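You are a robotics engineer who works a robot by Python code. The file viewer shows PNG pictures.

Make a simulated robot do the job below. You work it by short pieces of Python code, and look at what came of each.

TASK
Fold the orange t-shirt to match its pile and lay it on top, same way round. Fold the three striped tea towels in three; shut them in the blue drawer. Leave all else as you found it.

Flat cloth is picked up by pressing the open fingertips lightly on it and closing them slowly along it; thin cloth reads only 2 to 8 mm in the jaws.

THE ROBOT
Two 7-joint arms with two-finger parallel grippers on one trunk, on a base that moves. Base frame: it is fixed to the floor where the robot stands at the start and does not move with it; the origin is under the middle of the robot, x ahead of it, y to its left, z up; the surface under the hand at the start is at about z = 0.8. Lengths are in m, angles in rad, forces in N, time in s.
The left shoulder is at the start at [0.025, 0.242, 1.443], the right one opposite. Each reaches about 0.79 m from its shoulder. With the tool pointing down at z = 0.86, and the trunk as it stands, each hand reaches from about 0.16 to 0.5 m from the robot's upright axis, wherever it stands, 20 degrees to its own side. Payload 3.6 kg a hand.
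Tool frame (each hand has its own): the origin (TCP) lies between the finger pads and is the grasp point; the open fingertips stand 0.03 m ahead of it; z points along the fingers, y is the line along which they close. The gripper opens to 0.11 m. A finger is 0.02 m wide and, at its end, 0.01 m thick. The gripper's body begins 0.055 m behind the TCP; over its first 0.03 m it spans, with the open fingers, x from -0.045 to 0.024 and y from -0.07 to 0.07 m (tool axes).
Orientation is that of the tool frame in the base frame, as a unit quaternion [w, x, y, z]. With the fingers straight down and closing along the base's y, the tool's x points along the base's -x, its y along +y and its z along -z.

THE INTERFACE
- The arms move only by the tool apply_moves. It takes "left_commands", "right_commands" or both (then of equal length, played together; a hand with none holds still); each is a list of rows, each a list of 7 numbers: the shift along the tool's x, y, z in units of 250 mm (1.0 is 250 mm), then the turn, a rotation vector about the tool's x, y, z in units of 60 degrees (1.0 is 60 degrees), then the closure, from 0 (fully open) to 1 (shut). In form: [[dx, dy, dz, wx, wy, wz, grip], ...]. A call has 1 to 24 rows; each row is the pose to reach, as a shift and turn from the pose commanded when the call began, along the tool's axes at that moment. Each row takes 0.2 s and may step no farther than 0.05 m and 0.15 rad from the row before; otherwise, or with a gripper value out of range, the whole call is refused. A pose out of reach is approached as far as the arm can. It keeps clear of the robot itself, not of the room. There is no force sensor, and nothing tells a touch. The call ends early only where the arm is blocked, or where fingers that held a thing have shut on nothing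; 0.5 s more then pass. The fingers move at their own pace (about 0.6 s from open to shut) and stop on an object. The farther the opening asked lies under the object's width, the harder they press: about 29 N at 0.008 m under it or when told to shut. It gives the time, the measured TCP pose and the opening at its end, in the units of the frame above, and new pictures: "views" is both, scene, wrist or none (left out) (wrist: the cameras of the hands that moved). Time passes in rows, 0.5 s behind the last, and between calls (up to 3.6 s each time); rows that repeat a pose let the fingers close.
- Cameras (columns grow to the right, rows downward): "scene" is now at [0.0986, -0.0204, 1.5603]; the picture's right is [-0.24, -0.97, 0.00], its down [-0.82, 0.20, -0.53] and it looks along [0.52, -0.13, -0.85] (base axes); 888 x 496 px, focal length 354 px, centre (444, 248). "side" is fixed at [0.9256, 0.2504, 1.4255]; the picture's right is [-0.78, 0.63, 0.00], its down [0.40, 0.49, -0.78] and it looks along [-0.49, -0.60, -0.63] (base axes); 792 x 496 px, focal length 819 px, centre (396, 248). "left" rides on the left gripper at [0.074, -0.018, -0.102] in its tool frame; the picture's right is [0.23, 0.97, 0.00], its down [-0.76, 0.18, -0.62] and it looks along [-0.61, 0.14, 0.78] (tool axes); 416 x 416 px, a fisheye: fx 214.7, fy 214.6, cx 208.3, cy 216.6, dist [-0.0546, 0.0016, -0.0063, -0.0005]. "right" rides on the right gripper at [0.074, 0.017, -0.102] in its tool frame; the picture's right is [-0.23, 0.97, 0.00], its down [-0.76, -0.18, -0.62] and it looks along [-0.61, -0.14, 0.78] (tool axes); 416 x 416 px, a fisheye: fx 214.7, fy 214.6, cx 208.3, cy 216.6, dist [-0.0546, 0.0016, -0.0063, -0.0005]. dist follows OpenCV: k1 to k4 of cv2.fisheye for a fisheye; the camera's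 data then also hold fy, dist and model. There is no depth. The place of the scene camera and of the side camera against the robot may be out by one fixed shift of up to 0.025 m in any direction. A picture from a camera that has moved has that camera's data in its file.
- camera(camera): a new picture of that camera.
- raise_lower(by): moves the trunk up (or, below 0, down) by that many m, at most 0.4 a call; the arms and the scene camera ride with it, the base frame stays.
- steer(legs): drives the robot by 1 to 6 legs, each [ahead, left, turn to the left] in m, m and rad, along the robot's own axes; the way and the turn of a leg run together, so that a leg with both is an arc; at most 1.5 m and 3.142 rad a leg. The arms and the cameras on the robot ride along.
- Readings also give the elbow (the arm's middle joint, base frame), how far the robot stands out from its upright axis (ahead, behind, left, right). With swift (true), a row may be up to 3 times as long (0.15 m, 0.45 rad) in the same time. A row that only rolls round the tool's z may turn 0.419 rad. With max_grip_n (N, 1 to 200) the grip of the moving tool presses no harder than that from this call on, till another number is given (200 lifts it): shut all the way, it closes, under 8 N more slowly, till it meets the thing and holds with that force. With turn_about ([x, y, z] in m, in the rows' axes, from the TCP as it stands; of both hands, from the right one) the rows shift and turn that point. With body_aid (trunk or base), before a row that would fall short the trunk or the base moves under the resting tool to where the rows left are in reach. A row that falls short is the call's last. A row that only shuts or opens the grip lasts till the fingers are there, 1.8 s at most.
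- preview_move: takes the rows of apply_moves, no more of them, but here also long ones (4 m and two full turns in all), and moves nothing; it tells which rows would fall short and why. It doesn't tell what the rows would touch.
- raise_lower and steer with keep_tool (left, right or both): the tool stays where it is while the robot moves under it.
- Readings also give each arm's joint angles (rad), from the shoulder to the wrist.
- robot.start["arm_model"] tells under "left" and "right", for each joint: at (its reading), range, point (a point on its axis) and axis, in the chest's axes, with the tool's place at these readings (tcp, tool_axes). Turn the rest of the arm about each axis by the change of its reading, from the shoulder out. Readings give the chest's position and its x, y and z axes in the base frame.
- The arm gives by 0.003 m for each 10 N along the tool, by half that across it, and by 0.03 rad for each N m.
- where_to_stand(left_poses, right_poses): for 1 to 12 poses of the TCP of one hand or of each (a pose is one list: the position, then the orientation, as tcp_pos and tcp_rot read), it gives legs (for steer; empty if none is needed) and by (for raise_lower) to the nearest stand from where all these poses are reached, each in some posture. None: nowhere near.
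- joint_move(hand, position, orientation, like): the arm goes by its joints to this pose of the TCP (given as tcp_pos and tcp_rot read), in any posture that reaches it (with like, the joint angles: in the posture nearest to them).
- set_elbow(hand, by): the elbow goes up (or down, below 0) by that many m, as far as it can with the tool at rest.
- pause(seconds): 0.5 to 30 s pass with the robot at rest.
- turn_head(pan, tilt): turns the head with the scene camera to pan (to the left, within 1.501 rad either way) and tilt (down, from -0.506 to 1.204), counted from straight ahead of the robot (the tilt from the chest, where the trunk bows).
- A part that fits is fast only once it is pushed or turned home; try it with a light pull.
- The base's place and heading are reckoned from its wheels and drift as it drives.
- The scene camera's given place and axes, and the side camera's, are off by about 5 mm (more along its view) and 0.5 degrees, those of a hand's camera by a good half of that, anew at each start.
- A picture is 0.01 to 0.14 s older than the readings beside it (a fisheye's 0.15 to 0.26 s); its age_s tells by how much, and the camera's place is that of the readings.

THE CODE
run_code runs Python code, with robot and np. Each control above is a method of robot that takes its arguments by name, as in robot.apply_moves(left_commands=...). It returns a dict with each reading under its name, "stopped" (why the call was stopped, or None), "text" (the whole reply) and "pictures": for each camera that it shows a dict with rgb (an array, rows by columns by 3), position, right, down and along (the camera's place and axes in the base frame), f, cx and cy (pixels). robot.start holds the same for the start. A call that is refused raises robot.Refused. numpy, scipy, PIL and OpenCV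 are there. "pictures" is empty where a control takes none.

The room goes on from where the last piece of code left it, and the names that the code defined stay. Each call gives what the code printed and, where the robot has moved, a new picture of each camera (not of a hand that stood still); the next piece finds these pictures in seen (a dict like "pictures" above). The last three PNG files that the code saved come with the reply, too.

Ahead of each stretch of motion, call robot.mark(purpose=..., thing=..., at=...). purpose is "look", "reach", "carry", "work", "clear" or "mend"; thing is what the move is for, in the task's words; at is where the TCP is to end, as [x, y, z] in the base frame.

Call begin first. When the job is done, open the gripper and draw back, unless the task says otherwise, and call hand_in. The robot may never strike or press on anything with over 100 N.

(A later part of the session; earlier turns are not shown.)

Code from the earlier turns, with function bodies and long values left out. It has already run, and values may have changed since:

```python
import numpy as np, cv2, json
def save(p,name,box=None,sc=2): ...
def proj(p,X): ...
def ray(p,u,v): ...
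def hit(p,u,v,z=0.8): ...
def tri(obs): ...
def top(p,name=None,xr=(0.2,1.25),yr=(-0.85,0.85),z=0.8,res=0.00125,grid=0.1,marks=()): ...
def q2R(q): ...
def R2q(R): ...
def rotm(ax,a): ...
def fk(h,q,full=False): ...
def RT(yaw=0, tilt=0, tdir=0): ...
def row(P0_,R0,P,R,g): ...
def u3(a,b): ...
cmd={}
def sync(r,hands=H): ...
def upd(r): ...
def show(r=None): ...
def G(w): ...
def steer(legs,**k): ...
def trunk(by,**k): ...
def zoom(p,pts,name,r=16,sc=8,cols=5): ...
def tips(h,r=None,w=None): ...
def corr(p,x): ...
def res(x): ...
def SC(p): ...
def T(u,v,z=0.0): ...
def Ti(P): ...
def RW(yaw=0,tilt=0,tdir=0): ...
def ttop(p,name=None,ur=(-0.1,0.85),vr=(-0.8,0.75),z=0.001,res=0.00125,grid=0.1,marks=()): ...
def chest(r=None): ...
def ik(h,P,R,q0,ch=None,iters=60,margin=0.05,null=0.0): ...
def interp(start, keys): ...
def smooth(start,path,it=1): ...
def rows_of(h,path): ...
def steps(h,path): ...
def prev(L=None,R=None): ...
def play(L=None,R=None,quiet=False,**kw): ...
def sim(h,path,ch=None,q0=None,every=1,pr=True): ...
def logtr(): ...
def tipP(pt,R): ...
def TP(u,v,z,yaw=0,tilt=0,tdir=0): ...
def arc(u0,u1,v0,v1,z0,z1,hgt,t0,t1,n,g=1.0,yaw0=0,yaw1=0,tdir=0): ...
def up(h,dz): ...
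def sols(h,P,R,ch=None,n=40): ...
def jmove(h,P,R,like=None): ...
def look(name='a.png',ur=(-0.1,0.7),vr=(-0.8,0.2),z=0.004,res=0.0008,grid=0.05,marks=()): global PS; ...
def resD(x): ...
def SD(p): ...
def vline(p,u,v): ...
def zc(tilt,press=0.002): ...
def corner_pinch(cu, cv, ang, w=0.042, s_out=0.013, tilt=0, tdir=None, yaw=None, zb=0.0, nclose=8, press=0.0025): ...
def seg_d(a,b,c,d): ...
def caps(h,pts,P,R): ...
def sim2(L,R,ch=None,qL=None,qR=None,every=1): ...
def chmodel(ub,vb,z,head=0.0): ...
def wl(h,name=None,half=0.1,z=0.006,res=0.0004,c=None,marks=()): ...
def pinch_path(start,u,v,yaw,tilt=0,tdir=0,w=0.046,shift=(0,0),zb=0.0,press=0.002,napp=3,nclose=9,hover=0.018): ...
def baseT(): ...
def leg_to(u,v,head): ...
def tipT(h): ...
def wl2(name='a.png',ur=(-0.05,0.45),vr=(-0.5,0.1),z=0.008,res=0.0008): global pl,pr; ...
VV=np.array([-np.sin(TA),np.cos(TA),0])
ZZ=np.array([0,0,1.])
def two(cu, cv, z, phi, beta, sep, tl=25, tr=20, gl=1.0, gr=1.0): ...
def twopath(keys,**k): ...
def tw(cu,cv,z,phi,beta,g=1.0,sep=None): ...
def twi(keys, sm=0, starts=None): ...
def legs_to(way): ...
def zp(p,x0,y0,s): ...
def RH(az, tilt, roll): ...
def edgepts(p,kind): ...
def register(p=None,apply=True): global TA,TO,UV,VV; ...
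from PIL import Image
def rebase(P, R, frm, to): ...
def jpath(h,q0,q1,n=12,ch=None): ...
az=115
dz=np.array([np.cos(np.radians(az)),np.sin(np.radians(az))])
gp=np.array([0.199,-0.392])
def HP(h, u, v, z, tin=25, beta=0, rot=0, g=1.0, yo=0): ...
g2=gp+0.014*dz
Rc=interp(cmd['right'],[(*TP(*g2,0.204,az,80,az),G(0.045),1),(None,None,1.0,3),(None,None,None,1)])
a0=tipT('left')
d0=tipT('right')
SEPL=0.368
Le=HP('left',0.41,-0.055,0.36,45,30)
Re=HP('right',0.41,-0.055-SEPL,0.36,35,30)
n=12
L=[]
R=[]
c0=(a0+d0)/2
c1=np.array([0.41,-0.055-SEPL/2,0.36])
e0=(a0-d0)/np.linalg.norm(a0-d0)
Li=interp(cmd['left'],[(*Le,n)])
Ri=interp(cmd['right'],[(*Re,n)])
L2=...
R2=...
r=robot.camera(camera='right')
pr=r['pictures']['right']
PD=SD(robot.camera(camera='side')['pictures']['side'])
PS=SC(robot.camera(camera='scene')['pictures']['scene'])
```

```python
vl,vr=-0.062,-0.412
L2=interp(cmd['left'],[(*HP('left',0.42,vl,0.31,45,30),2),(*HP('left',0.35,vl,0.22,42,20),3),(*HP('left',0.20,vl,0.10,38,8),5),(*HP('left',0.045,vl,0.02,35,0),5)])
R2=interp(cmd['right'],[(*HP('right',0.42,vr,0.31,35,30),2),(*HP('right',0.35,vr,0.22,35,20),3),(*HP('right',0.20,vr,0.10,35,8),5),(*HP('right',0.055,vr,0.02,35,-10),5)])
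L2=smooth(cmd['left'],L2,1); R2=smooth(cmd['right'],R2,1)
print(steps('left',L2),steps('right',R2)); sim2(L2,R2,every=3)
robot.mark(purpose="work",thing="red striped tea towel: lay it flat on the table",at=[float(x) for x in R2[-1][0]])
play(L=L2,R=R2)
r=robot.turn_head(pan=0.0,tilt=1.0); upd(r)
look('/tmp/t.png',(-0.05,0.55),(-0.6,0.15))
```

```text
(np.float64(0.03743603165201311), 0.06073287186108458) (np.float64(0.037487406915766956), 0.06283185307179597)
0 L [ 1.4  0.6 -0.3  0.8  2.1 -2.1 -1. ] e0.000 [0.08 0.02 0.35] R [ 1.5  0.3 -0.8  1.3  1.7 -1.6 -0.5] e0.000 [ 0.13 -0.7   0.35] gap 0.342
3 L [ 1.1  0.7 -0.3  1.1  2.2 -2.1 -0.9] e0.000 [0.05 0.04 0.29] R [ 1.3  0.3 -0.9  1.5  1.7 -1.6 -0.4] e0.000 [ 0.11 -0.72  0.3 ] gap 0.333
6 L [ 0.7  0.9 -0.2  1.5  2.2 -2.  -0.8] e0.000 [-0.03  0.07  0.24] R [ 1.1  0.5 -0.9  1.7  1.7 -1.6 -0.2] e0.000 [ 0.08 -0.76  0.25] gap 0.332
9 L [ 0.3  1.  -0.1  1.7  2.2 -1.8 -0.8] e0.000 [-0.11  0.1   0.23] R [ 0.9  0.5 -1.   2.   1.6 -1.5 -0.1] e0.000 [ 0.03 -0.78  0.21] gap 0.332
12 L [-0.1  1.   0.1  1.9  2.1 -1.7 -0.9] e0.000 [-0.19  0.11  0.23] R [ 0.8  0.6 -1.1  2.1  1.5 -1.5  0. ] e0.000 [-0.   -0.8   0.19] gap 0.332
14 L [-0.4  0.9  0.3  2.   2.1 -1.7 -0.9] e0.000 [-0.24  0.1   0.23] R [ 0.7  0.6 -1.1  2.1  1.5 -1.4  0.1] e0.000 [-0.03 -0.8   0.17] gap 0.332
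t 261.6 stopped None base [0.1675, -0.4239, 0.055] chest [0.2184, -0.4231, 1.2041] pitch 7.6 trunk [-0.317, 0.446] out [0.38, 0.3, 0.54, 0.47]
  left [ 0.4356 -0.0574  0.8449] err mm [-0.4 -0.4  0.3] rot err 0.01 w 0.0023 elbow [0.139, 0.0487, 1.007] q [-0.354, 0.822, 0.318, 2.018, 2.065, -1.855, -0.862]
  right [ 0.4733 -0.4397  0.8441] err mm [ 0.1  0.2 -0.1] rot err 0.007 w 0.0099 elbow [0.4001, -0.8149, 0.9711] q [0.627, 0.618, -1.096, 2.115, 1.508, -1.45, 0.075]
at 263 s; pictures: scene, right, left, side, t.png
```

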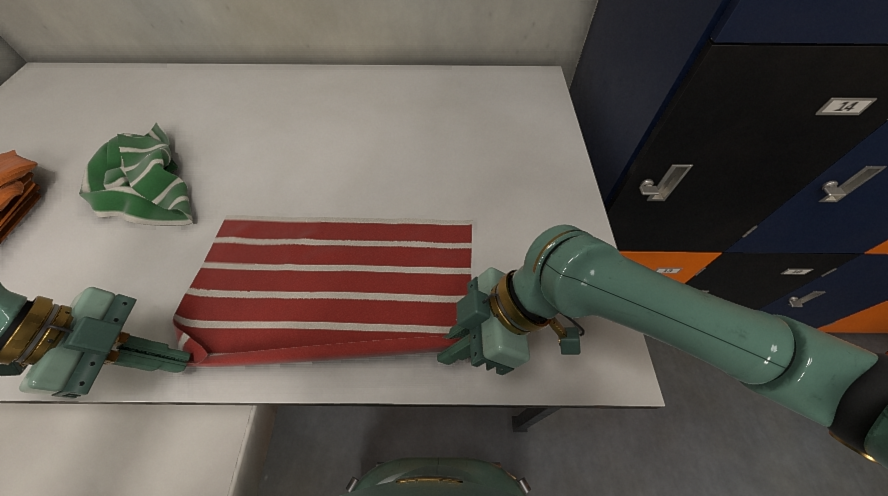

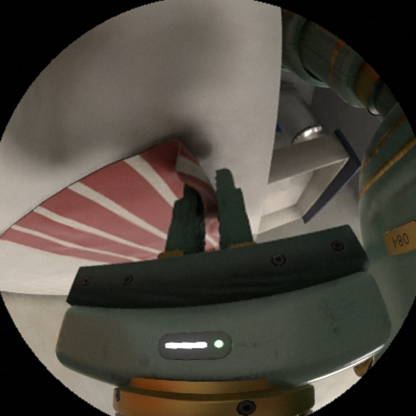

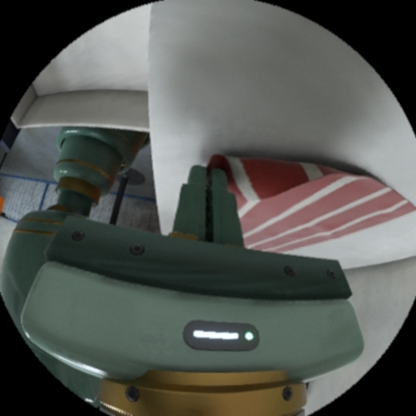

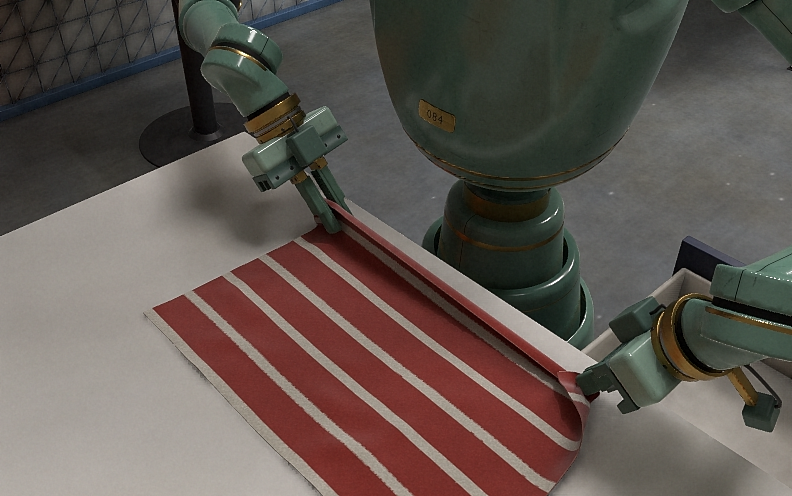

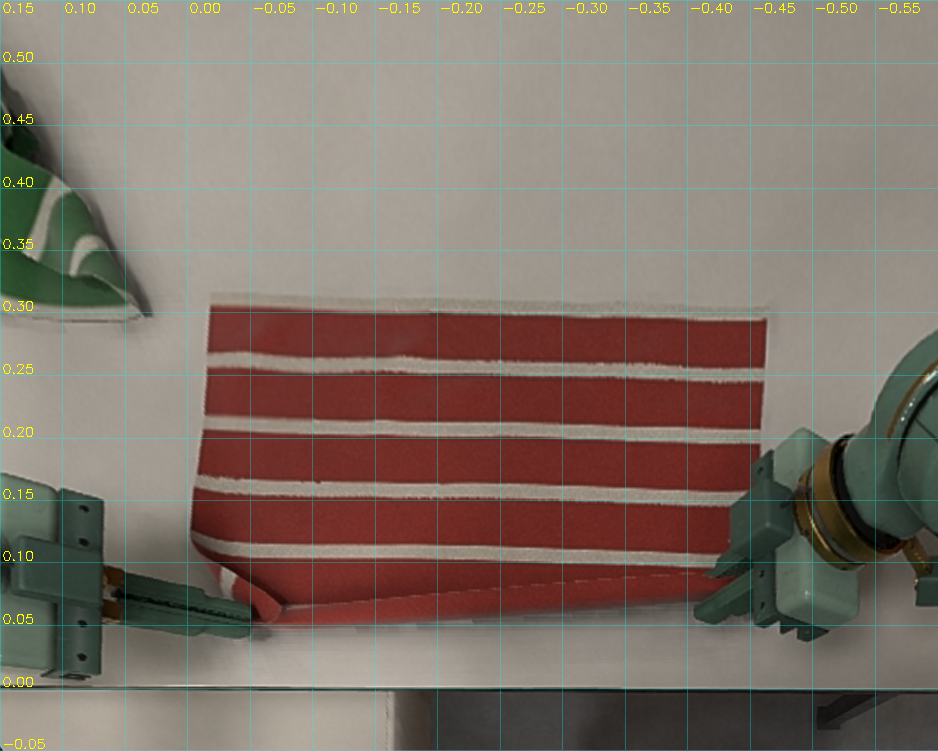

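```python
Lr=interp(cmd['left'],[(*HP('left',0.04,vl,0.016,35,0,g=G(0.022)),2),(*HP('left',-0.005,vl+0.03,0.016,35,0,g=G(0.024)),3),(*HP('left',0.0,vl+0.02,0.06,30,0,g=G(0.042)),2)])
Rr=interp(cmd['right'],[(*HP('right',0.05,vr,0.014,30,-5,g=G(0.024)),2),(*HP('right',-0.005,vr-0.035,0.014,25,0,g=G(0.026)),3),(*HP('right',0.0,vr-0.035,0.05,20,0,g=G(0.042)),2)])
hvC,clC=corner_pinch(0.306,-0.465,135,yaw=-135); hvD,clD=corner_pinch(0.015,-0.455,45,yaw=-45)
Lh=interp(Lr[-1],[(*hvC(0.055),16)]); Rh_=interp(Rr[-1],[(*hvD(0.055),16)])
print(steps('left',Lr+Lh),steps('right',Rr+Rh_))
Lp=interp(Lh[-1],[(*hvC(0),3),(*clC,3)]); Rp=interp(Rh_[-1],[(*hvD(0),3),(*clD,3)])
qL,qR=sim2(Lr+Lh+Lp,Rr+Rh_+Rp,every=2)
```

```text
(np.float64(0.030690016187218574), 0.05852027380057038) (np.float64(0.021981823271313844), 0.14804774263246742)
0 L [-0.4  0.8  0.3  2.   2.1 -1.8 -0.9] e0.000 [-0.25  0.08  0.21] R [ 0.6  0.6 -1.1  2.1  1.4 -1.5  0.1] e0.000 [-0.03 -0.8   0.17] gap 0.331
2 L [-0.4  0.8  0.4  2.   2.1 -1.8 -0.9] e0.000 [-0.26  0.08  0.21] R [ 0.6  0.6 -1.2  2.2  1.3 -1.6  0.2] e0.000 [-0.04 -0.8   0.17] gap 0.352
4 L [-0.6  0.8  0.5  2.   2.1 -1.9 -1. ] e0.000 [-0.29  0.07  0.22] R [ 0.5  0.7 -1.2  2.4  1.2 -1.6  0.3] e0.000 [-0.06 -0.82  0.17] gap 0.355
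6 L [-0.6  0.9  0.6  2.2  2.1 -1.9 -0.8] e0.000 [-0.29  0.09  0.25] R [ 0.7  0.6 -1.3  2.5  1.4 -1.9  0.6] e0.000 [-0.02 -0.8   0.18] gap 0.326
8 L [-0.4  1.   0.3  2.3  2.  -1.8 -0.7] e0.000 [-0.23  0.11  0.25] R [ 0.7  0.6 -1.3  2.5  1.4 -2.   1. ] e0.000 [-0.02 -0.79  0.18] gap 0.316
10 L [ 0.   1.1 -0.2  2.3  1.9 -1.8 -0.5] e0.000 [-0.16  0.11  0.24] R [ 0.8  0.6 -1.3  2.4  1.4 -2.   1.3] e0.000 [-0.   -0.78  0.18] gap 0.282
12 L [ 0.4  0.9 -0.5  2.2  1.8 -1.9 -0.4] e0.000 [-0.09  0.08  0.21] R [ 0.8  0.5 -1.4  2.4  1.4 -2.1  1.7] e0.000 [ 0.01 -0.77  0.19] gap 0.222
14 L [ 0.7  0.7 -0.8  2.1  1.8 -2.1 -0.3] e0.000 [-0.03  0.04  0.2 ] R [ 0.9  0.5 -1.4  2.4  1.5 -2.2  2.1] e0.000 [ 0.03 -0.75  0.2 ] gap 0.170
16 L [ 0.9  0.6 -1.   1.9  1.8 -2.1 -0.2] e0.000 [ 0.02 -0.01  0.21] R [ 1.   0.4 -1.5  2.3  1.6 -2.2  2.4] e0.000 [ 0.05 -0.74  0.21] gap 0.131
18 L [ 1.   0.4 -1.1  1.7  1.8 -2.1 -0.3] e0.000 [ 0.07 -0.06  0.22] R [ 1.1  0.4 -1.6  2.3  1.6 -2.1  2.8] e0.000 [ 0.08 -0.73  0.24] gap 0.101
20 L [ 1.1  0.2 -1.2  1.5  1.7 -2.1 -0.4] e0.000 [ 0.09 -0.13  0.24] R [ 1.6  0.2 -2.   2.2  1.6 -1.5  3. ] e0.005 [ 0.13 -0.69  0.36] gap 0.089
22 L [ 1.2 -0.  -1.2  1.1  1.6 -2.  -0.6] e0.000 [ 0.11 -0.2   0.27] R [ 2.3 -0.4 -2.5  2.2  1.7 -0.3  3. ] e0.016 [ 0.07 -0.52  0.56] gap 0.077
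24 L [ 1.2 -0.1 -1.2  1.   1.6 -1.9 -0.7] e0.000 [ 0.1  -0.2   0.26] R [ 1.9  0.  -2.3  2.1  1.6 -1.   3. ] e0.023 [ 0.14 -0.62  0.43] gap 0.075
26 L [ 1.2 -0.1 -1.3  1.   1.5 -1.9 -0.8] e0.000 [ 0.1  -0.2   0.25] R [ 1.4  0.3 -1.9  2.   1.6 -1.6  3. ] e0.021 [ 0.12 -0.69  0.3 ] gap 0.070
28 L [ 1.2 -0.  -1.3  1.1  1.6 -1.9 -0.7] e0.000 [ 0.1  -0.19  0.25] R [ 1.5  0.2 -2.   2.   1.6 -1.4  3. ] e0.019 [ 0.13 -0.67  0.33] gap 0.062
at 263 s; pictures: none, as the robot has not moved
```

```python
def dirv(a): return np.array([np.cos(np.radians(a)),np.sin(np.radians(a))])
def hem_pinch(corner,a_s,a_l,skew=22,yaw=None,w=0.042,o_s=0.017,o_l=0.016,tilt=0,tdir=0,zb=0.0,press=0.0025):
    # a_s: azimuth of the inward normal of the short hem; a_l: of the long hem; closing axis is skew deg from a_s toward a_l
    es,el=dirv(a_s),dirv(a_l); d=es*np.cos(np.radians(skew))+el*np.sin(np.radians(skew))
    out=np.array(corner)+o_s*es+o_l*el; c0=out+(0.005+w/2)*d; c1=c0+(w/2-0.005)*d
    if tilt: o=0.005*np.cos(np.radians(tilt))*dirv(tdir); c0=c0+o; c1=c1+o
    z=zb+zc(tilt,press); ax=np.degrees(np.arctan2(d[1],d[0]))
    y=ax-90+180*np.round((yaw-(ax-90))/180)
    print('pinch yaw',round(y),'c0',c0.round(3),'c1',c1.round(3))
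    return (lambda hgt:(*TP(c0[0],c0[1],z+hgt,y,tilt,tdir),G(w))),(*TP(c1[0],c1[1],z,y,tilt,tdir),1.0)
hvC,clC=hem_pinch((0.306,-0.465),88.5,178.5,yaw=-160,tilt=8,tdir=20); hvD,clD=hem_pinch((0.015,-0.455),88.5,-1.5,yaw=-20)
Lh=interp(Lr[-1],[(*hvC(0.055),14)]); Rh_=interp(Rr[-1],[(*hvD(0.055),14)])
print(steps('left',Lr+Lh),steps('right',Rr+Rh_))
Lp=interp(Lh[-1],[(*hvC(0),3),(*clC,3)]); Rp=interp(Rh_[-1],[(*hvD(0),3),(*clD,3)])
qL,qR=sim2(Lr+Lh+Lp,Rr+Rh_+Rp,every=4)
def pair(cu,cv,z,sep,rot=0,yw=68,tilt=0,td=22,g=1.0):
    # symmetric two-hand pose; rot turns the pair about the vertical (0: left hand at +v); yw: right hand's yaw (left is -yw); lean tilt toward td inward of ahead
    e=dirv(90+rot)*sep/2
    return (*TP(cu+e[0],cv+e[1],z,-yw+rot,tilt,-td+rot),g),(*TP(cu-e[0],cv-e[1],z,yw+rot,tilt,td+rot),g)
def pairpath(k0,keys):
    L=[];R=[]; k=np.array(k0,float)
    for kk in keys:
        n=kk[-1]; k2=np.array(kk[:-1],float)
        for i in range(1,n+1):
            a,b=pair(*(k+(k2-k)*i/n)); L.append(a); R.append(b)
        k=k2
    return L,R
sp=0.228
L,R=pairpath((0.16,-0.40,0.003,sp,-91.5,68,0,68,1),[(0.17,-0.39,0.15,sp,-75,68,15,68,1,4),(0.18,-0.39,0.34,sp,-35,68,35,68,1,6),(0.16,-0.40,0.42,sp,0,68,40,68,1,5),(0.15,-0.40,0.39,sp,0,68,40,68,1,2),(0.40,-0.40,0.14,sp,0,75,35,50,1,9),(0.38,-0.40,0.09,sp,0,95,25,50,1,3),(0.33,-0.40,0.02,sp,0,112,15,60,1,4)])
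sim2(L,R,qL=qL,qR=qR,every=2)
```

```text
pinch yaw -160 c0 [ 0.286 -0.422] c1 [ 0.28  -0.407]
pinch yaw -23 c0 [ 0.042 -0.415] c1 [ 0.048 -0.4  ]
(np.float64(0.03472612057969441), 0.09727907145419837) (np.float64(0.021981823271313844), 0.1429146677534291)
0 L [-0.4  0.8  0.3  2.   2.1 -1.8 -0.9] e0.000 [-0.25  0.08  0.21] R [ 0.6  0.6 -1.1  2.1  1.4 -1.5  0.1] e0.000 [-0.03 -0.8   0.17] gap 0.331
4 L [-0.6  0.8  0.5  2.   2.1 -1.9 -1. ] e0.000 [-0.29  0.07  0.22] R [ 0.5  0.7 -1.2  2.4  1.2 -1.6  0.3] e0.000 [-0.06 -0.82  0.17] gap 0.355
8 L [-0.3  1.   0.2  2.3  1.9 -1.8 -0.7] e0.000 [-0.22  0.12  0.25] R [ 0.7  0.6 -1.3  2.5  1.4 -2.   1. ] e0.000 [-0.01 -0.79  0.18] gap 0.313
12 L [ 0.5  0.8 -0.7  2.2  1.8 -2.  -0.5] e0.000 [-0.06  0.06  0.21] R [ 0.9  0.5 -1.4  2.4  1.5 -2.1  1.7] e0.000 [ 0.03 -0.76  0.19] gap 0.205
16 L [ 1.   0.4 -1.1  1.8  1.7 -2.2 -0.6] e0.000 [ 0.05 -0.05  0.22] R [ 1.1  0.4 -1.6  2.3  1.6 -2.1  2.4] e0.000 [ 0.07 -0.72  0.23] gap 0.126
20 L [ 1.2 -0.  -1.2  1.2  1.5 -2.1 -1. ] e0.000 [ 0.1  -0.19  0.26] R [ 1.5  0.2 -1.9  2.2  1.7 -1.6  2.9] e0.000 [ 0.13 -0.68  0.34] gap 0.073
24 L [ 1.1 -0.  -1.3  1.1  1.4 -1.9 -1.1] e0.000 [ 0.09 -0.19  0.24] R [ 1.4  0.2 -1.9  2.   1.6 -1.6  2.8] e0.000 [ 0.12 -0.68  0.3 ] gap 0.065
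26 L [ 1.1  0.  -1.3  1.2  1.4 -1.9 -1.1] e0.000 [ 0.09 -0.18  0.24] R [ 1.4  0.2 -1.9  2.   1.6 -1.6  2.8] e0.000 [ 0.12 -0.67  0.29] gap 0.061
0 L [ 1.2  0.1 -1.2  1.1  1.7 -2.  -1.1] e0.000 [ 0.11 -0.16  0.26] R [ 1.5  0.2 -1.9  2.1  1.7 -1.7  2.9] e0.000 [ 0.13 -0.66  0.33] gap 0.104
2 L [ 1.3  0.2 -1.2  1.2  2.1 -2.1 -0.9] e0.000 [ 0.12 -0.13  0.3 ] R [ 1.8  0.1 -1.9  2.3  1.8 -1.6  2.9] e0.000 [ 0.14 -0.65  0.44] gap 0.149
4 L [ 1.5  0.3 -1.2  1.2  2.3 -2.2 -0.7] e0.000 [ 0.13 -0.1   0.34] R [ 2.1  0.2 -1.9  2.4  1.8 -1.5  2.7] e0.000 [ 0.11 -0.66  0.52] gap 0.189
6 L [ 1.5  0.4 -1.2  1.4  2.5 -2.1 -0.4] e0.000 [ 0.12 -0.05  0.37] R [ 2.3  0.4 -1.8  2.5  1.9 -1.5  2.4] e0.031 [ 0.08 -0.73  0.56] gap 0.206
8 L [ 1.6  0.6 -1.1  1.5  2.6 -2.  -0.2] e0.000 [ 0.1  -0.01  0.38] R [ 2.2  0.7 -1.6  2.5  2.  -1.6  2. ] e0.045 [ 0.05 -0.81  0.54] gap 0.208
10 L [ 1.6  0.7 -1.   1.7  2.6 -1.9  0. ] e0.000 [0.08 0.03 0.39] R [ 2.1  0.9 -1.4  2.5  2.1 -1.5  1.5] e0.014 [ 0.02 -0.86  0.5 ] gap 0.209
12 L [ 1.7  0.8 -1.   2.   2.5 -1.8  0.3] e0.000 [0.05 0.06 0.41] R [ 2.1  1.  -1.3  2.3  2.2 -1.5  0.9] e0.000 [ 0.   -0.89  0.48] gap 0.209
14 L [ 1.8  0.9 -1.   2.1  2.4 -1.7  0.7] e0.000 [0.03 0.08 0.44] R [ 2.   1.  -1.2  2.1  2.4 -1.5  0.5] e0.000 [ 0.01 -0.89  0.46] gap 0.210
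16 L [ 1.7  1.  -1.   2.2  2.3 -1.6  0.6] e0.000 [0.02 0.09 0.42] R [ 1.9  1.  -1.2  2.2  2.4 -1.4  0.5] e0.000 [-0.   -0.89  0.45] gap 0.210
18 L [ 1.6  0.9 -1.   2.2  2.1 -1.6  0.5] e0.000 [0.03 0.08 0.39] R [ 1.8  1.  -1.3  2.2  2.1 -1.4  0.4] e0.000 [ 0.02 -0.88  0.42] gap 0.209
20 L [ 1.4  0.8 -1.1  2.   1.9 -1.5  0.3] e0.000 [0.05 0.06 0.35] R [ 1.6  0.9 -1.3  2.   2.  -1.3  0.2] e0.000 [ 0.04 -0.87  0.39] gap 0.209
22 L [ 1.3  0.7 -1.1  1.8  1.8 -1.4  0.1] e0.000 [0.06 0.04 0.32] R [ 1.5  0.8 -1.3  1.8  1.8 -1.3  0.1] e0.000 [ 0.06 -0.84  0.36] gap 0.208
24 L [ 1.3  0.6 -1.1  1.5  1.7 -1.4 -0.1] e0.000 [0.08 0.   0.3 ] R [ 1.4  0.7 -1.3  1.5  1.7 -1.2 -0.1] e0.000 [ 0.08 -0.81  0.34] gap 0.207
26 L [ 1.2  0.5 -1.1  1.4  1.6 -1.4 -0.3] e0.000 [ 0.09 -0.03  0.29] R [ 1.4  0.6 -1.3  1.4  1.7 -1.2 -0.4] e0.000 [ 0.09 -0.78  0.32] gap 0.206
28 L [ 1.2  0.5 -1.2  1.3  1.6 -1.4 -0.5] e0.000 [ 0.09 -0.04  0.28] R [ 1.4  0.5 -1.4  1.3  1.7 -1.3 -0.5] e0.000 [ 0.1  -0.77  0.31] gap 0.203
30 L [ 1.2  0.5 -1.2  1.3  1.6 -1.5 -0.6] e0.000 [ 0.09 -0.04  0.27] R [ 1.3  0.5 -1.4  1.3  1.7 -1.3 -0.6] e0.000 [ 0.09 -0.76  0.3 ] gap 0.194
32 L [ 1.2  0.4 -1.2  1.3  1.6 -1.5 -0.7] e0.000 [ 0.08 -0.05  0.26] R [ 1.3  0.5 -1.4  1.3  1.7 -1.4 -0.7] e0.000 [ 0.09 -0.76  0.29] gap 0.182
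at 263 s; pictures: none, as the robot has not moved
```

```python
robot.mark(purpose="clear",thing="red striped tea towel",at=[float(x) for x in Rr[-1][0]])
play(L=Lr,R=Rr,quiet=True)
look('/tmp/t.png',(-0.05,0.4),(-0.6,0.1),res=0.0006)
```

```text
at 265 s; pictures: scene, right, left, side, t.png
```

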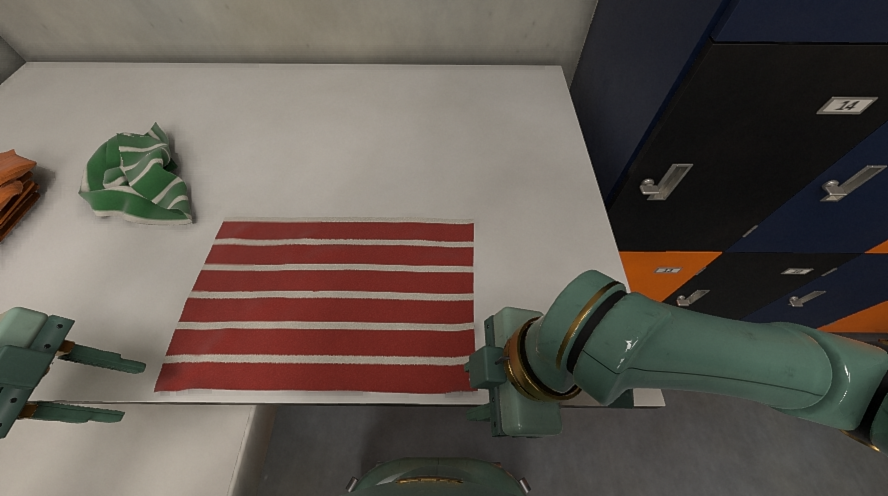

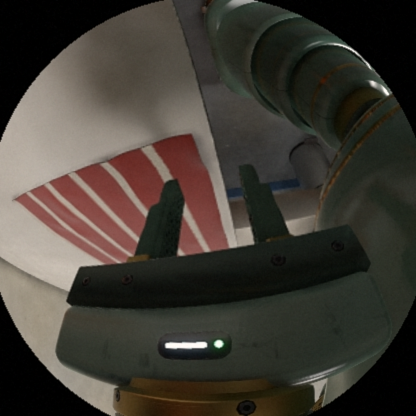

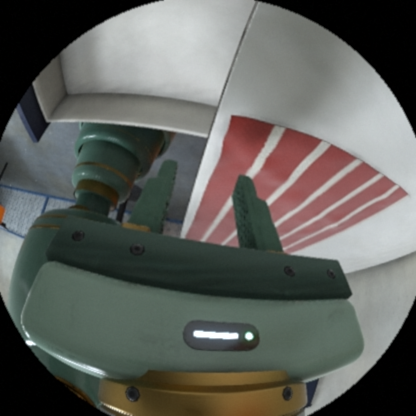

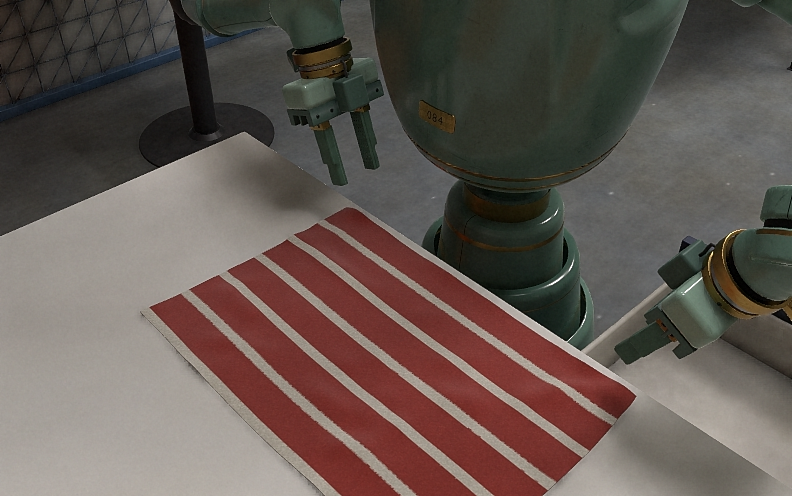

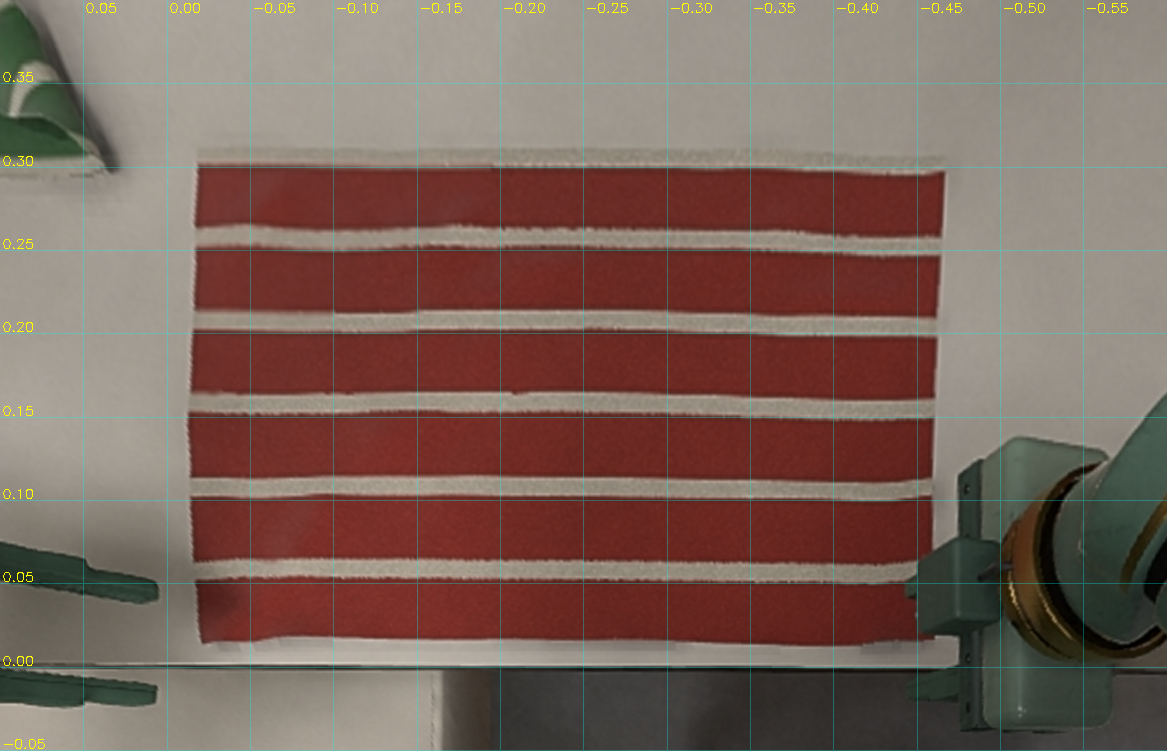

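```python
for tl in (0,20,35,50):
    for vv in (-0.225,):
        P,R_=TP(0.048,vv,0.015,24,tl,100); q,e,er,pts=ik('right',P,R_,[1.4,0.2,-1.9,2.0,1.6,-1.6,2.4],null=0.1,iters=100); print('R fold1 end',tl,q.round(2),round(e,3),round(er,2),Ti(pts[3]).round(2))
for hd,ub,vb in ((35,-0.245,-0.395),(45,-0.245,-0.395),(55,-0.245,-0.395),(45,-0.27,-0.42)):
    ch=chmodel(ub,vb,1.204,hd); print('heading',hd,ub,vb)
    for nm,h,ps in (('A pinch','left',TP(0.045,-0.06,0,22,0,0)),('A pinch b','left',TP(0.045,-0.06,0,-158,0,0)),('A end','left',TP(0.048,-0.26,0.02,-22,25,-60)),('B pinch','right',TP(0.285,-0.06,0,-22,15,-22)),('B pinch b','right',TP(0.285,-0.06,0,158,10,-22)),('B end','right',TP(0.28,-0.26,0.02,22,0,0))):
        s=sols(h,*ps,ch,n=14); s=[x for x in s if x[0][5]<0]
        print(' ',nm,len(s),(min(s,key=lambda x:np.abs(x[0]-np.array([1,0.4,-1,1.8,1.6,-1.8,0])).sum())[0].round(2) if s else None))
```

```text
R fold1 end 0 [ 1.28 -0.34 -1.76  1.39  1.73 -1.76  1.91] 0.0 0.0 [ 0.08 -0.51  0.28]
R fold1 end 20 [ 1.22 -0.08 -1.73  1.65  1.46 -1.37  1.76] 0.0 0.0 [ 0.1  -0.58  0.25]
R fold1 end 35 [ 1.13  0.08 -1.7   1.74  1.29 -1.06  1.57] 0.0 0.0 [ 0.09 -0.64  0.23]
R fold1 end 50 [ 1.08  0.2  -1.73  1.75  1.22 -0.66  1.3 ] 0.0 0.0 [ 0.07 -0.67  0.21]
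heading 35 -0.245 -0.395
  A pinch 8 [ 0.85  0.43 -1.07  1.77  1.59 -2.17  1.6 ]
  A pinch b 2 [ 0.69  0.33 -0.85  1.77  1.56 -2.39 -1.54]
  A end 5 [ 0.55  0.21 -1.01  1.99  1.34 -1.96  0.87]
  B pinch 0 None
  B pinch b 0 None
  B end 6 [ 1.02  0.56 -1.07  1.55  1.67 -2.    1.71]
heading 45 -0.245 -0.395
  A pinch 6 [ 1.07  0.26 -1.34  1.57  1.61 -1.97  1.47]
  A pinch b 2 [ 0.76  0.12 -0.91  1.58  1.47 -2.37 -1.69]
  A end 6 [ 0.37 -0.11 -0.85  1.84  1.27 -2.23  0.66]
  B pinch 7 [ 0.97 -0.2  -0.24  0.8   0.44 -1.99  2.12]
  B pinch b 7 [ 1.2   0.1  -1.11  0.79  1.35 -1.83 -0.78]
  B end 9 [ 1.13  0.89 -1.32  1.75  1.72 -1.72  1.76]
heading 55 -0.245 -0.395
  A pinch 9 [ 0.9  -0.05 -1.08  1.36  1.43 -2.2   1.3 ]
  A pinch b 4 [ 1.14  0.03 -1.42  1.36  1.6  -1.9  -1.82]
  A end 6 [ 0.56 -0.14 -1.08  1.68  1.34 -2.05  0.62]
  B pinch 7 [ 0.79 -0.01 -0.19  1.16  0.65 -2.24  2.26]
  B pinch b 6 [ 0.87  0.21 -0.5   1.15  1.09 -2.21 -0.69]
  B end 6 [ 0.49  0.97 -0.55  1.91  1.68 -2.02  1.83]
heading 45 -0.27 -0.42
  A pinch 10 [ 1.    0.18 -1.15  1.42  1.54 -2.07  1.34]
  A pinch b 5 [ 0.98  0.17 -1.12  1.42  1.53 -2.09 -1.8 ]
  A end 8 [ 1.04  0.16 -1.45  1.73  1.5  -1.48  0.74]
  B pinch 0 None
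  B pinch b 0 None
  B end 8 [ 0.86  0.68 -0.82  1.58  1.65 -2.08  1.72]
at 265 s; pictures: none, as the robot has not moved
```

```python
hvC,clC=hem_pinch((0.307,-0.467),88,178,yaw=-160,tilt=8,tdir=20); hvD,clD=hem_pinch((0.014,-0.458),89,-1,yaw=-20)
Lh=interp(cmd['left'],[(*hvC(0.03),15),(*hvC(0),2),(None,None,None,1),(*clC,8),(None,None,None,1)]); Rh_=interp(cmd['right'],[(*hvD(0.03),15),(*hvD(0),2),(None,None,None,1),(*clD,8),(None,None,None,1)])
print(steps('left',Lh),steps('right',Rh_))
def fold_path(p0,p1,z0,z1,hgt,y0,y1,t0,t1,td,n=10):
    out=[]
    for i in range(1,n+1):
        a=np.pi*i/n; s=(1-np.cos(a))/2; k=i/n; p=np.array(p0)+(np.array(p1)-np.array(p0))*s
        out.append((*TP(p[0],p[1],z0+(z1-z0)*s+hgt*np.sin(a),y0+(y1-y0)*k,t0+(t1-t0)*k,td),1.0))
    return out
Lf=fold_path((0.28,-0.409),(0.276,-0.238),0.003,0.02,0.06,-160,-200,8,0,20); Rf=fold_path((0.047,-0.403),(0.043,-0.232),0.001,0.02,0.06,-23,22,0,15,100)
sim2(Lh+Lf,Rh_+Rf,every=3)
robot.mark(purpose="reach",thing="right end of the red striped tea towel",at=[float(x) for x in clD[0]])
play(L=Lh,R=Rh_)
```

```text
pinch yaw -160 c0 [ 0.287 -0.423] c1 [ 0.282 -0.408]
pinch yaw -23 c0 [ 0.04  -0.417] c1 [ 0.047 -0.403]
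(np.float64(0.03260137858248889), 0.09131132352769744) (np.float64(0.015000000000000013), 0.13281779750736353)
0 L [-0.5  0.9  0.4  2.3  2.  -1.8 -0.8] e0.000 [-0.26  0.1   0.24] R [ 0.7  0.6 -1.3  2.5  1.4 -2.   0.8] e0.000 [-0.02 -0.79  0.17] gap 0.320
3 L [ 0.1  1.  -0.3  2.3  1.8 -1.8 -0.6] e0.000 [-0.15  0.11  0.23] R [ 0.8  0.5 -1.3  2.4  1.4 -2.1  1.3] e0.000 [-0.01 -0.77  0.17] gap 0.274
6 L [ 0.6  0.8 -0.7  2.1  1.8 -2.1 -0.5] e0.000 [-0.05  0.05  0.2 ] R [ 0.8  0.5 -1.4  2.4  1.4 -2.1  1.8] e0.000 [ 0.02 -0.75  0.18] gap 0.191
9 L [ 0.9  0.5 -1.   1.9  1.7 -2.2 -0.6] e0.000 [ 0.03 -0.03  0.2 ] R [ 1.   0.4 -1.5  2.3  1.5 -2.2  2.3] e0.000 [ 0.05 -0.73  0.2 ] gap 0.135
12 L [ 1.1  0.2 -1.1  1.5  1.6 -2.1 -0.8] e0.000 [ 0.08 -0.12  0.22] R [ 1.1  0.3 -1.6  2.2  1.6 -2.1  2.7] e0.000 [ 0.07 -0.71  0.22] gap 0.106
15 L [ 1.1 -0.  -1.2  1.1  1.4 -1.9 -1.1] e0.000 [ 0.09 -0.2   0.24] R [ 1.3  0.3 -1.8  2.1  1.6 -1.8  2.9] e0.000 [ 0.1  -0.7   0.27] gap 0.070
18 L [ 1.1 -0.  -1.3  1.1  1.4 -1.9 -1.2] e0.000 [ 0.09 -0.19  0.24] R [ 1.2  0.3 -1.8  2.1  1.6 -1.8  2.8] e0.000 [ 0.1  -0.7   0.26] gap 0.068
21 L [ 1.1 -0.  -1.3  1.1  1.4 -1.9 -1.1] e0.000 [ 0.09 -0.19  0.24] R [ 1.2  0.3 -1.8  2.   1.6 -1.8  2.8] e0.000 [ 0.1  -0.69  0.26] gap 0.067
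24 L [ 1.2  0.  -1.3  1.2  1.4 -1.9 -1.1] e0.000 [ 0.1  -0.18  0.24] R [ 1.2  0.2 -1.8  2.   1.6 -1.8  2.8] e0.000 [ 0.1  -0.69  0.26] gap 0.066
27 L [ 1.2  0.1 -1.3  1.2  1.5 -1.9 -1.1] e0.000 [ 0.1  -0.17  0.25] R [ 1.3  0.2 -1.8  2.1  1.6 -1.8  2.7] e0.000 [ 0.11 -0.69  0.27] gap 0.071
30 L [ 1.3  0.2 -1.3  1.4  1.7 -2.  -1.3] e0.000 [ 0.11 -0.11  0.28] R [ 1.4  0.1 -1.7  2.   1.7 -1.8  2.5] e0.000 [ 0.12 -0.65  0.3 ] gap 0.086
33 L [ 1.3  0.5 -1.3  1.5  1.8 -2.  -1.6] e0.000 [ 0.09 -0.05  0.28] R [ 1.3 -0.1 -1.6  1.8  1.7 -1.7  2.2] e0.000 [ 0.11 -0.59  0.28] gap 0.092
36 L [ 1.2  0.5 -1.3  1.5  1.7 -1.9 -2. ] e0.000 [ 0.08 -0.03  0.26] R [ 1.1 -0.1 -1.6  1.6  1.5 -1.6  1.9] e0.000 [ 0.08 -0.58  0.24] gap 0.097
t 267.4 stopped None base [0.1676, -0.4239, 0.055] chest [0.2184, -0.4233, 1.2041] pitch 7.6 trunk [-0.317, 0.446] out [0.47, 0.3, 0.45, 0.41]
  left [ 0.5739 -0.2707  0.8717] err mm [-102.4  126.1    8.5] rot err 0.457 w 0.0422 elbow [0.3849, -0.0392, 0.9729] q [0.695, 0.503, -0.787, 1.967, 1.735, -2.297, -0.485]
  right [ 0.4358 -0.45    0.8692] err mm [-15.4 -18.    7.5] rot err 0.832 w 0.0422 elbow [0.4319, -0.757, 0.963] q [0.74, 0.428, -1.323, 2.349, 1.473, -2.267, 1.873]
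!! clock: 267.4
left_tcp_pos: [0.5739, -0.2707, 0.8717]
left_tcp_rot: [0.071, 0.9, 0.429, -0.033]
left_grip_width: 0.0422
left_joint angles: [0.695, 0.503, -0.787, 1.967, 1.735, -2.297, -0.485]
left_elbow: [0.3849, -0.0392, 0.9729]
right_tcp_pos: [0.4358, -0.45, 0.8692]
right_tcp_rot: [0.067, -0.296, 0.95, 0.071]
right_grip_width: 0.0422
right_joint angles: [0.74, 0.428, -1.323, 2.349, 1.473, -2.267, 1.873]
right_elbow: [0.4319, -0.757, 0.963]
right hand out of reach, approached as far as the arm can: row 9 (row 9: the arm would meet the robot's body; short by 0.005 m and 0.175 rad)
left joints allow a turn about the tool's z of: [2.618, -3.491]
right joints allow a turn about the tool's z of:
at 267 s; pictures: scene, right, left, side
```

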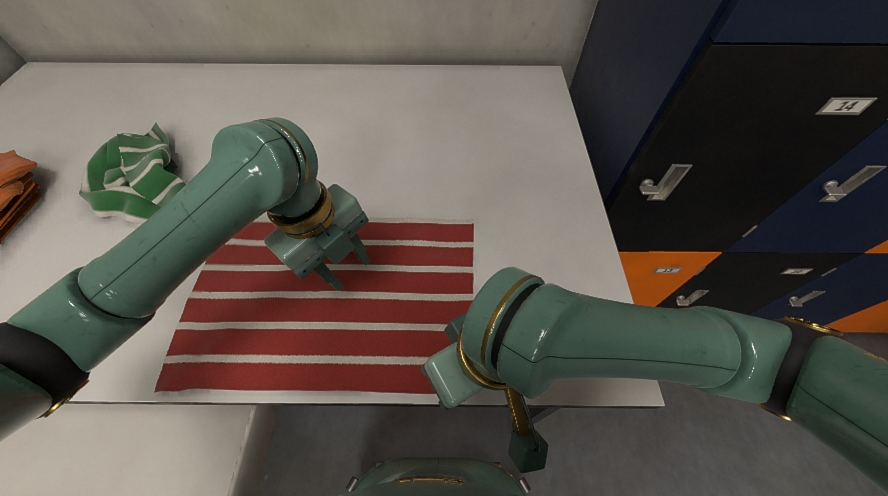

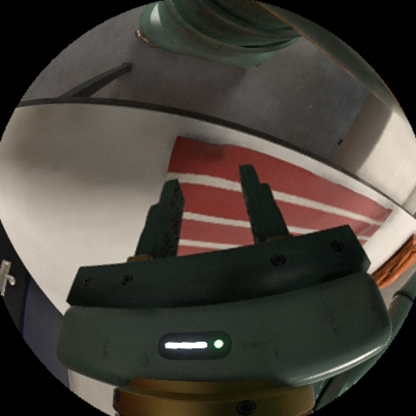

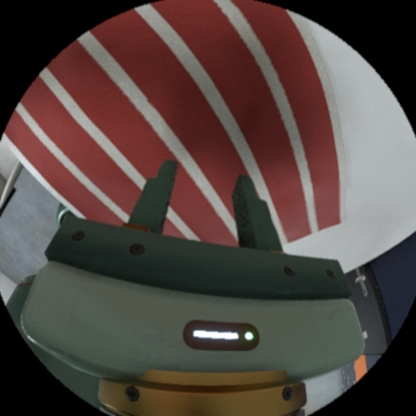

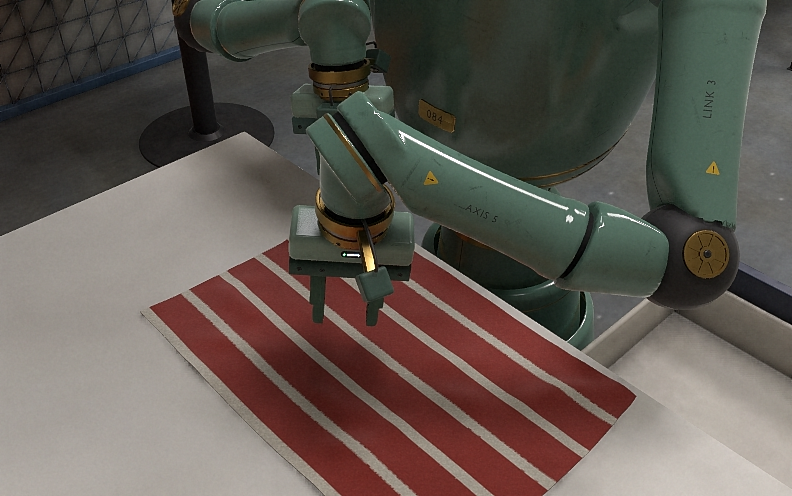

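```python
print(tipT('left'),tipT('right'))
Lh=interp(cmd['left'],[(*hvC(0.03),7),(*hvC(0),2),(None,None,None,1),(*clC,8),(None,None,None,1)]); Rh_=interp(cmd['right'],[(*TP(0.045,-0.425,0.04,0,0,0),G(0.042),3),(*hvD(0.03),4),(*hvD(0),2),(None,None,None,1),(*clD,8),(None,None,None,1)])
print(steps('left',Lh),steps('right',Rh_)); print(prev(Lh,Rh_)); print(prev((Lh[::2]+Lf),(Rh_[::2]+Rf)))
```

```text
[ 0.16965987 -0.27098293  0.04206774] [ 0.0242128  -0.43197356  0.039772  ]
(np.float64(0.02788485574327713), 0.07834963711791132) (np.float64(0.015000000000000013), 0.19255386513592437)
left 19 steps [0.028 0.078]
right 19 steps [0.015 0.193]
right hand would fall short: row 1, 2, 3, 4, 5, 6, 7, 8, 9, 10, 11, 12, 13, 14, 15, 16, 17, 18, 19 (row 1: the arm would meet the robot's body; short by 0.008 m and 0.175 rad; another posture of the arm reaches the last pose; with body_aid the robot looks for a place from which the rows are in reach)
False
left 20 steps [0.056 0.157]
right 20 steps [0.03  0.385]
right hand would fall short: row 1, 2, 3, 4, 5, 6, 7, 8, 9, 10, 11, 12, 13, 14, 15, 16, 17, 18, 19, 20 (row 1: the arm would meet the robot's body; short by 0.008 m and 0.175 rad; another posture of the arm reaches the last pose; with body_aid the robot looks for a place from which the rows are in reach)
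False
at 267 s; pictures: scene, side
```

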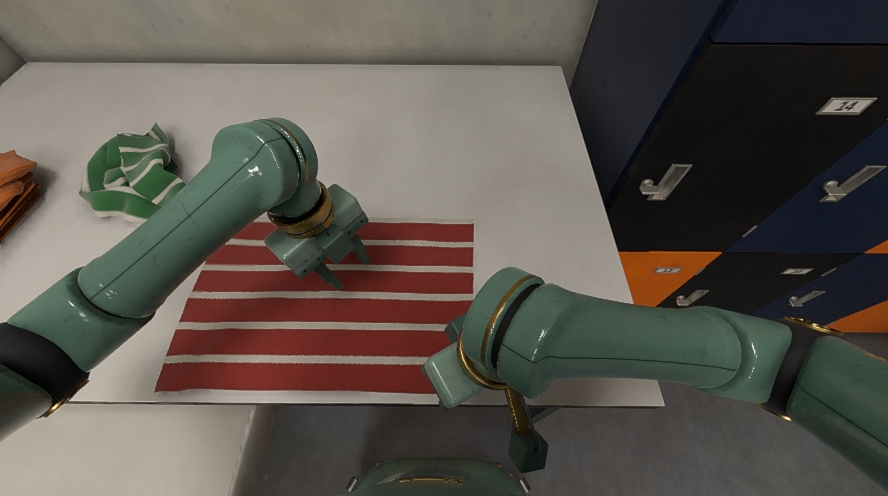

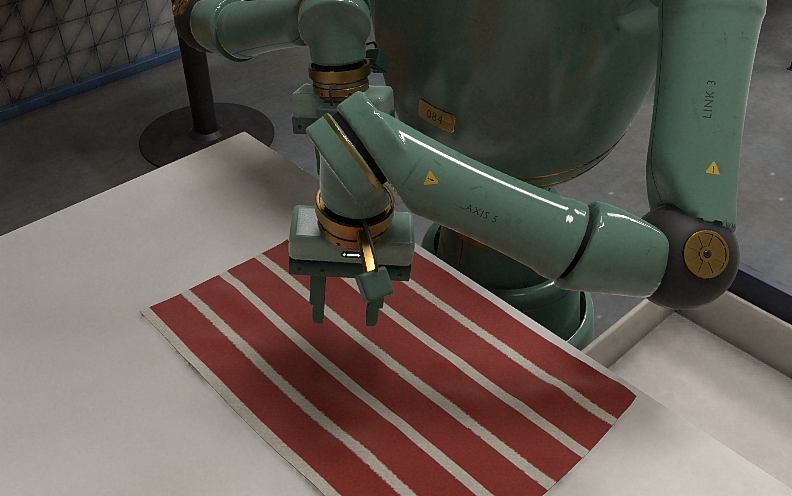

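```python
hvD,clD=hem_pinch((0.014,-0.458),89,-1,yaw=157)
Lh=interp(cmd['left'],[(*hvC(0.03),16),(*hvC(0),2),(None,None,None,1),(*clC,8),(None,None,None,1)])
Rh_=interp(cmd['right'],[(*TP(0.04,-0.425,0.04,90,0,0),G(0.042),8),(*hvD(0.03),8),(*hvD(0),2),(None,None,None,1),(*clD,8),(None,None,None,1)])
Rf=fold_path((0.047,-0.403),(0.043,-0.232),0.001,0.02,0.06,157,200,0,15,100)
print(prev(Lh,Rh_)); print(prev((Lh[::2]+Lf),(Rh_[::2]+Rf))); sim2(Lh+Lf,Rh_+Rf,every=4)
```

```text
pinch yaw 157 c0 [ 0.04  -0.417] c1 [ 0.047 -0.403]
left 28 steps [0.015 0.034]
right 28 steps [0.015 0.146]
every row is in reach
True
left 24 steps [0.027 0.071]
right 24 steps [0.026 0.292]
every row is in reach
True
0 L [ 0.7  0.5 -0.8  1.9  1.7 -2.3 -0.5] e0.000 [ 0.01 -0.03  0.18] R [ 0.8  0.4 -1.4  2.3  1.5 -2.2  1.8] e0.000 [ 0.01 -0.74  0.17] gap 0.150
4 L [ 0.9  0.4 -1.   1.8  1.7 -2.2 -0.6] e0.000 [ 0.05 -0.06  0.2 ] R [ 1.   0.4 -1.5  2.2  1.7 -2.2  1.3] e0.000 [ 0.06 -0.73  0.21] gap 0.117
8 L [ 1.   0.3 -1.2  1.6  1.6 -2.1 -0.8] e0.000 [ 0.08 -0.1   0.22] R [ 1.1  0.3 -1.6  2.2  1.7 -2.1  0.8] e0.000 [ 0.08 -0.71  0.23] gap 0.078
12 L [ 1.1  0.1 -1.2  1.3  1.5 -2.  -0.9] e0.000 [ 0.1  -0.15  0.24] R [ 1.1  0.3 -1.6  2.1  1.7 -2.1  0.2] e0.000 [ 0.08 -0.71  0.24] gap 0.086
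16 L [ 1.2 -0.  -1.3  1.1  1.4 -1.9 -1.1] e0.000 [ 0.1  -0.19  0.25] R [ 1.1  0.3 -1.6  2.1  1.6 -2.  -0.3] e0.000 [ 0.08 -0.7   0.23] gap 0.073
20 L [ 1.2 -0.  -1.3  1.1  1.4 -1.8 -1.1] e0.000 [ 0.1  -0.19  0.25] R [ 1.1  0.3 -1.7  2.   1.6 -2.  -0.3] e0.000 [ 0.08 -0.7   0.23] gap 0.071
24 L [ 1.2  0.  -1.4  1.1  1.4 -1.8 -1.1] e0.000 [ 0.1  -0.18  0.25] R [ 1.1  0.3 -1.7  2.   1.6 -1.9 -0.3] e0.000 [ 0.08 -0.69  0.23] gap 0.068
28 L [ 1.2  0.1 -1.4  1.2  1.5 -1.9 -1.1] e0.000 [ 0.11 -0.17  0.26] R [ 1.2  0.3 -1.7  2.   1.6 -1.9 -0.4] e0.000 [ 0.09 -0.69  0.24] gap 0.072
32 L [ 1.3  0.3 -1.3  1.5  1.8 -2.  -1.4] e0.000 [ 0.11 -0.08  0.29] R [ 1.3  0.1 -1.6  1.9  1.7 -1.9 -0.6] e0.000 [ 0.11 -0.63  0.27] gap 0.083
36 L [ 1.2  0.5 -1.3  1.5  1.7 -1.9 -1.9] e0.000 [ 0.08 -0.03  0.27] R [ 1.1 -0.1 -1.6  1.7  1.5 -1.8 -1.1] e0.000 [ 0.08 -0.57  0.23] gap 0.085
37 L [ 1.2  0.5 -1.3  1.5  1.7 -1.9 -2. ] e0.000 [ 0.08 -0.03  0.26] R [ 1.1 -0.1 -1.6  1.6  1.5 -1.7 -1.3] e0.000 [ 0.07 -0.58  0.22] gap 0.086
at 267 s; pictures: scene, side
```

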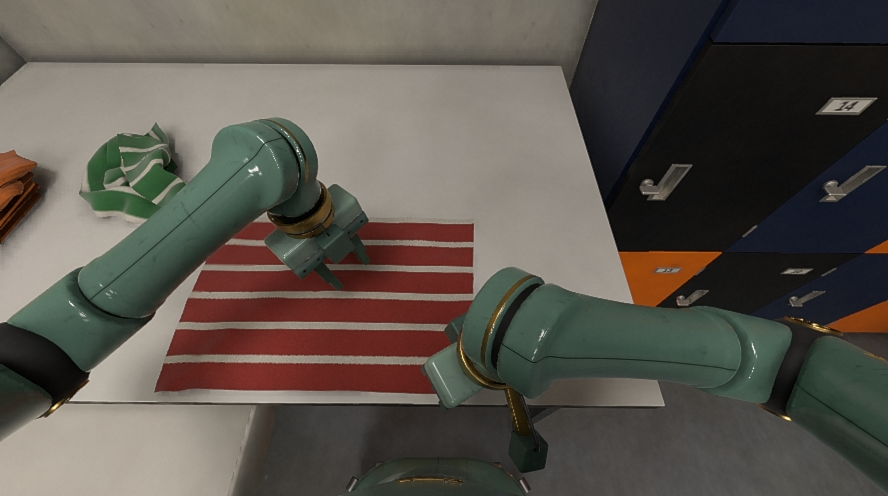

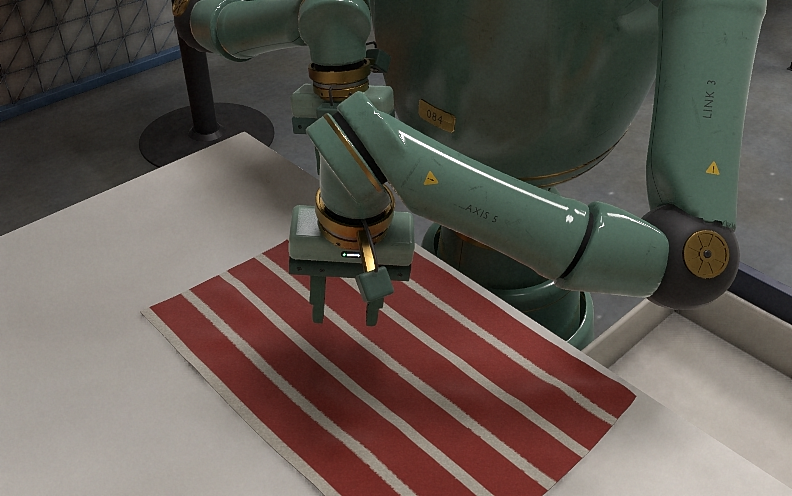

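```python
robot.mark(purpose="reach",thing="right end of the red striped tea towel",at=[float(x) for x in clD[0]])
play(L=Lh,R=Rh_)
wl2_=lambda nm='/tmp/w.png':Image.fromarray(np.hstack([cv2.resize(robot.camera(camera=h)['pictures'][h]['rgb'][20:280,70:340],None,fx=3,fy=3,interpolation=cv2.INTER_CUBIC) for h in('left','right')])).save(nm)
wl2_()
```

```text
t 274.4 stopped None base [0.1675, -0.4239, 0.055] chest [0.218, -0.4236, 1.2042] pitch 7.6 trunk [-0.317, 0.446] out [0.59, 0.3, 0.3, 0.35]
  left [ 0.6902 -0.4084  0.8335] err mm [-0.1 -1.   1.9] rot err 0.009 w 0.0023 elbow [0.467, -0.2071, 1.0059] q [0.97, -0.051, -1.007, 1.175, 1.21, -2.039, -1.185]
  right [ 0.4594 -0.4144  0.8307] err mm [ 0.3 -0.3  0.2] rot err 0.003 w 0.002 elbow [0.45, -0.6971, 0.9618] q [0.799, 0.236, -1.363, 2.007, 1.609, -2.349, -0.321]
at 274 s; pictures: scene, right, left, side, w.png
```

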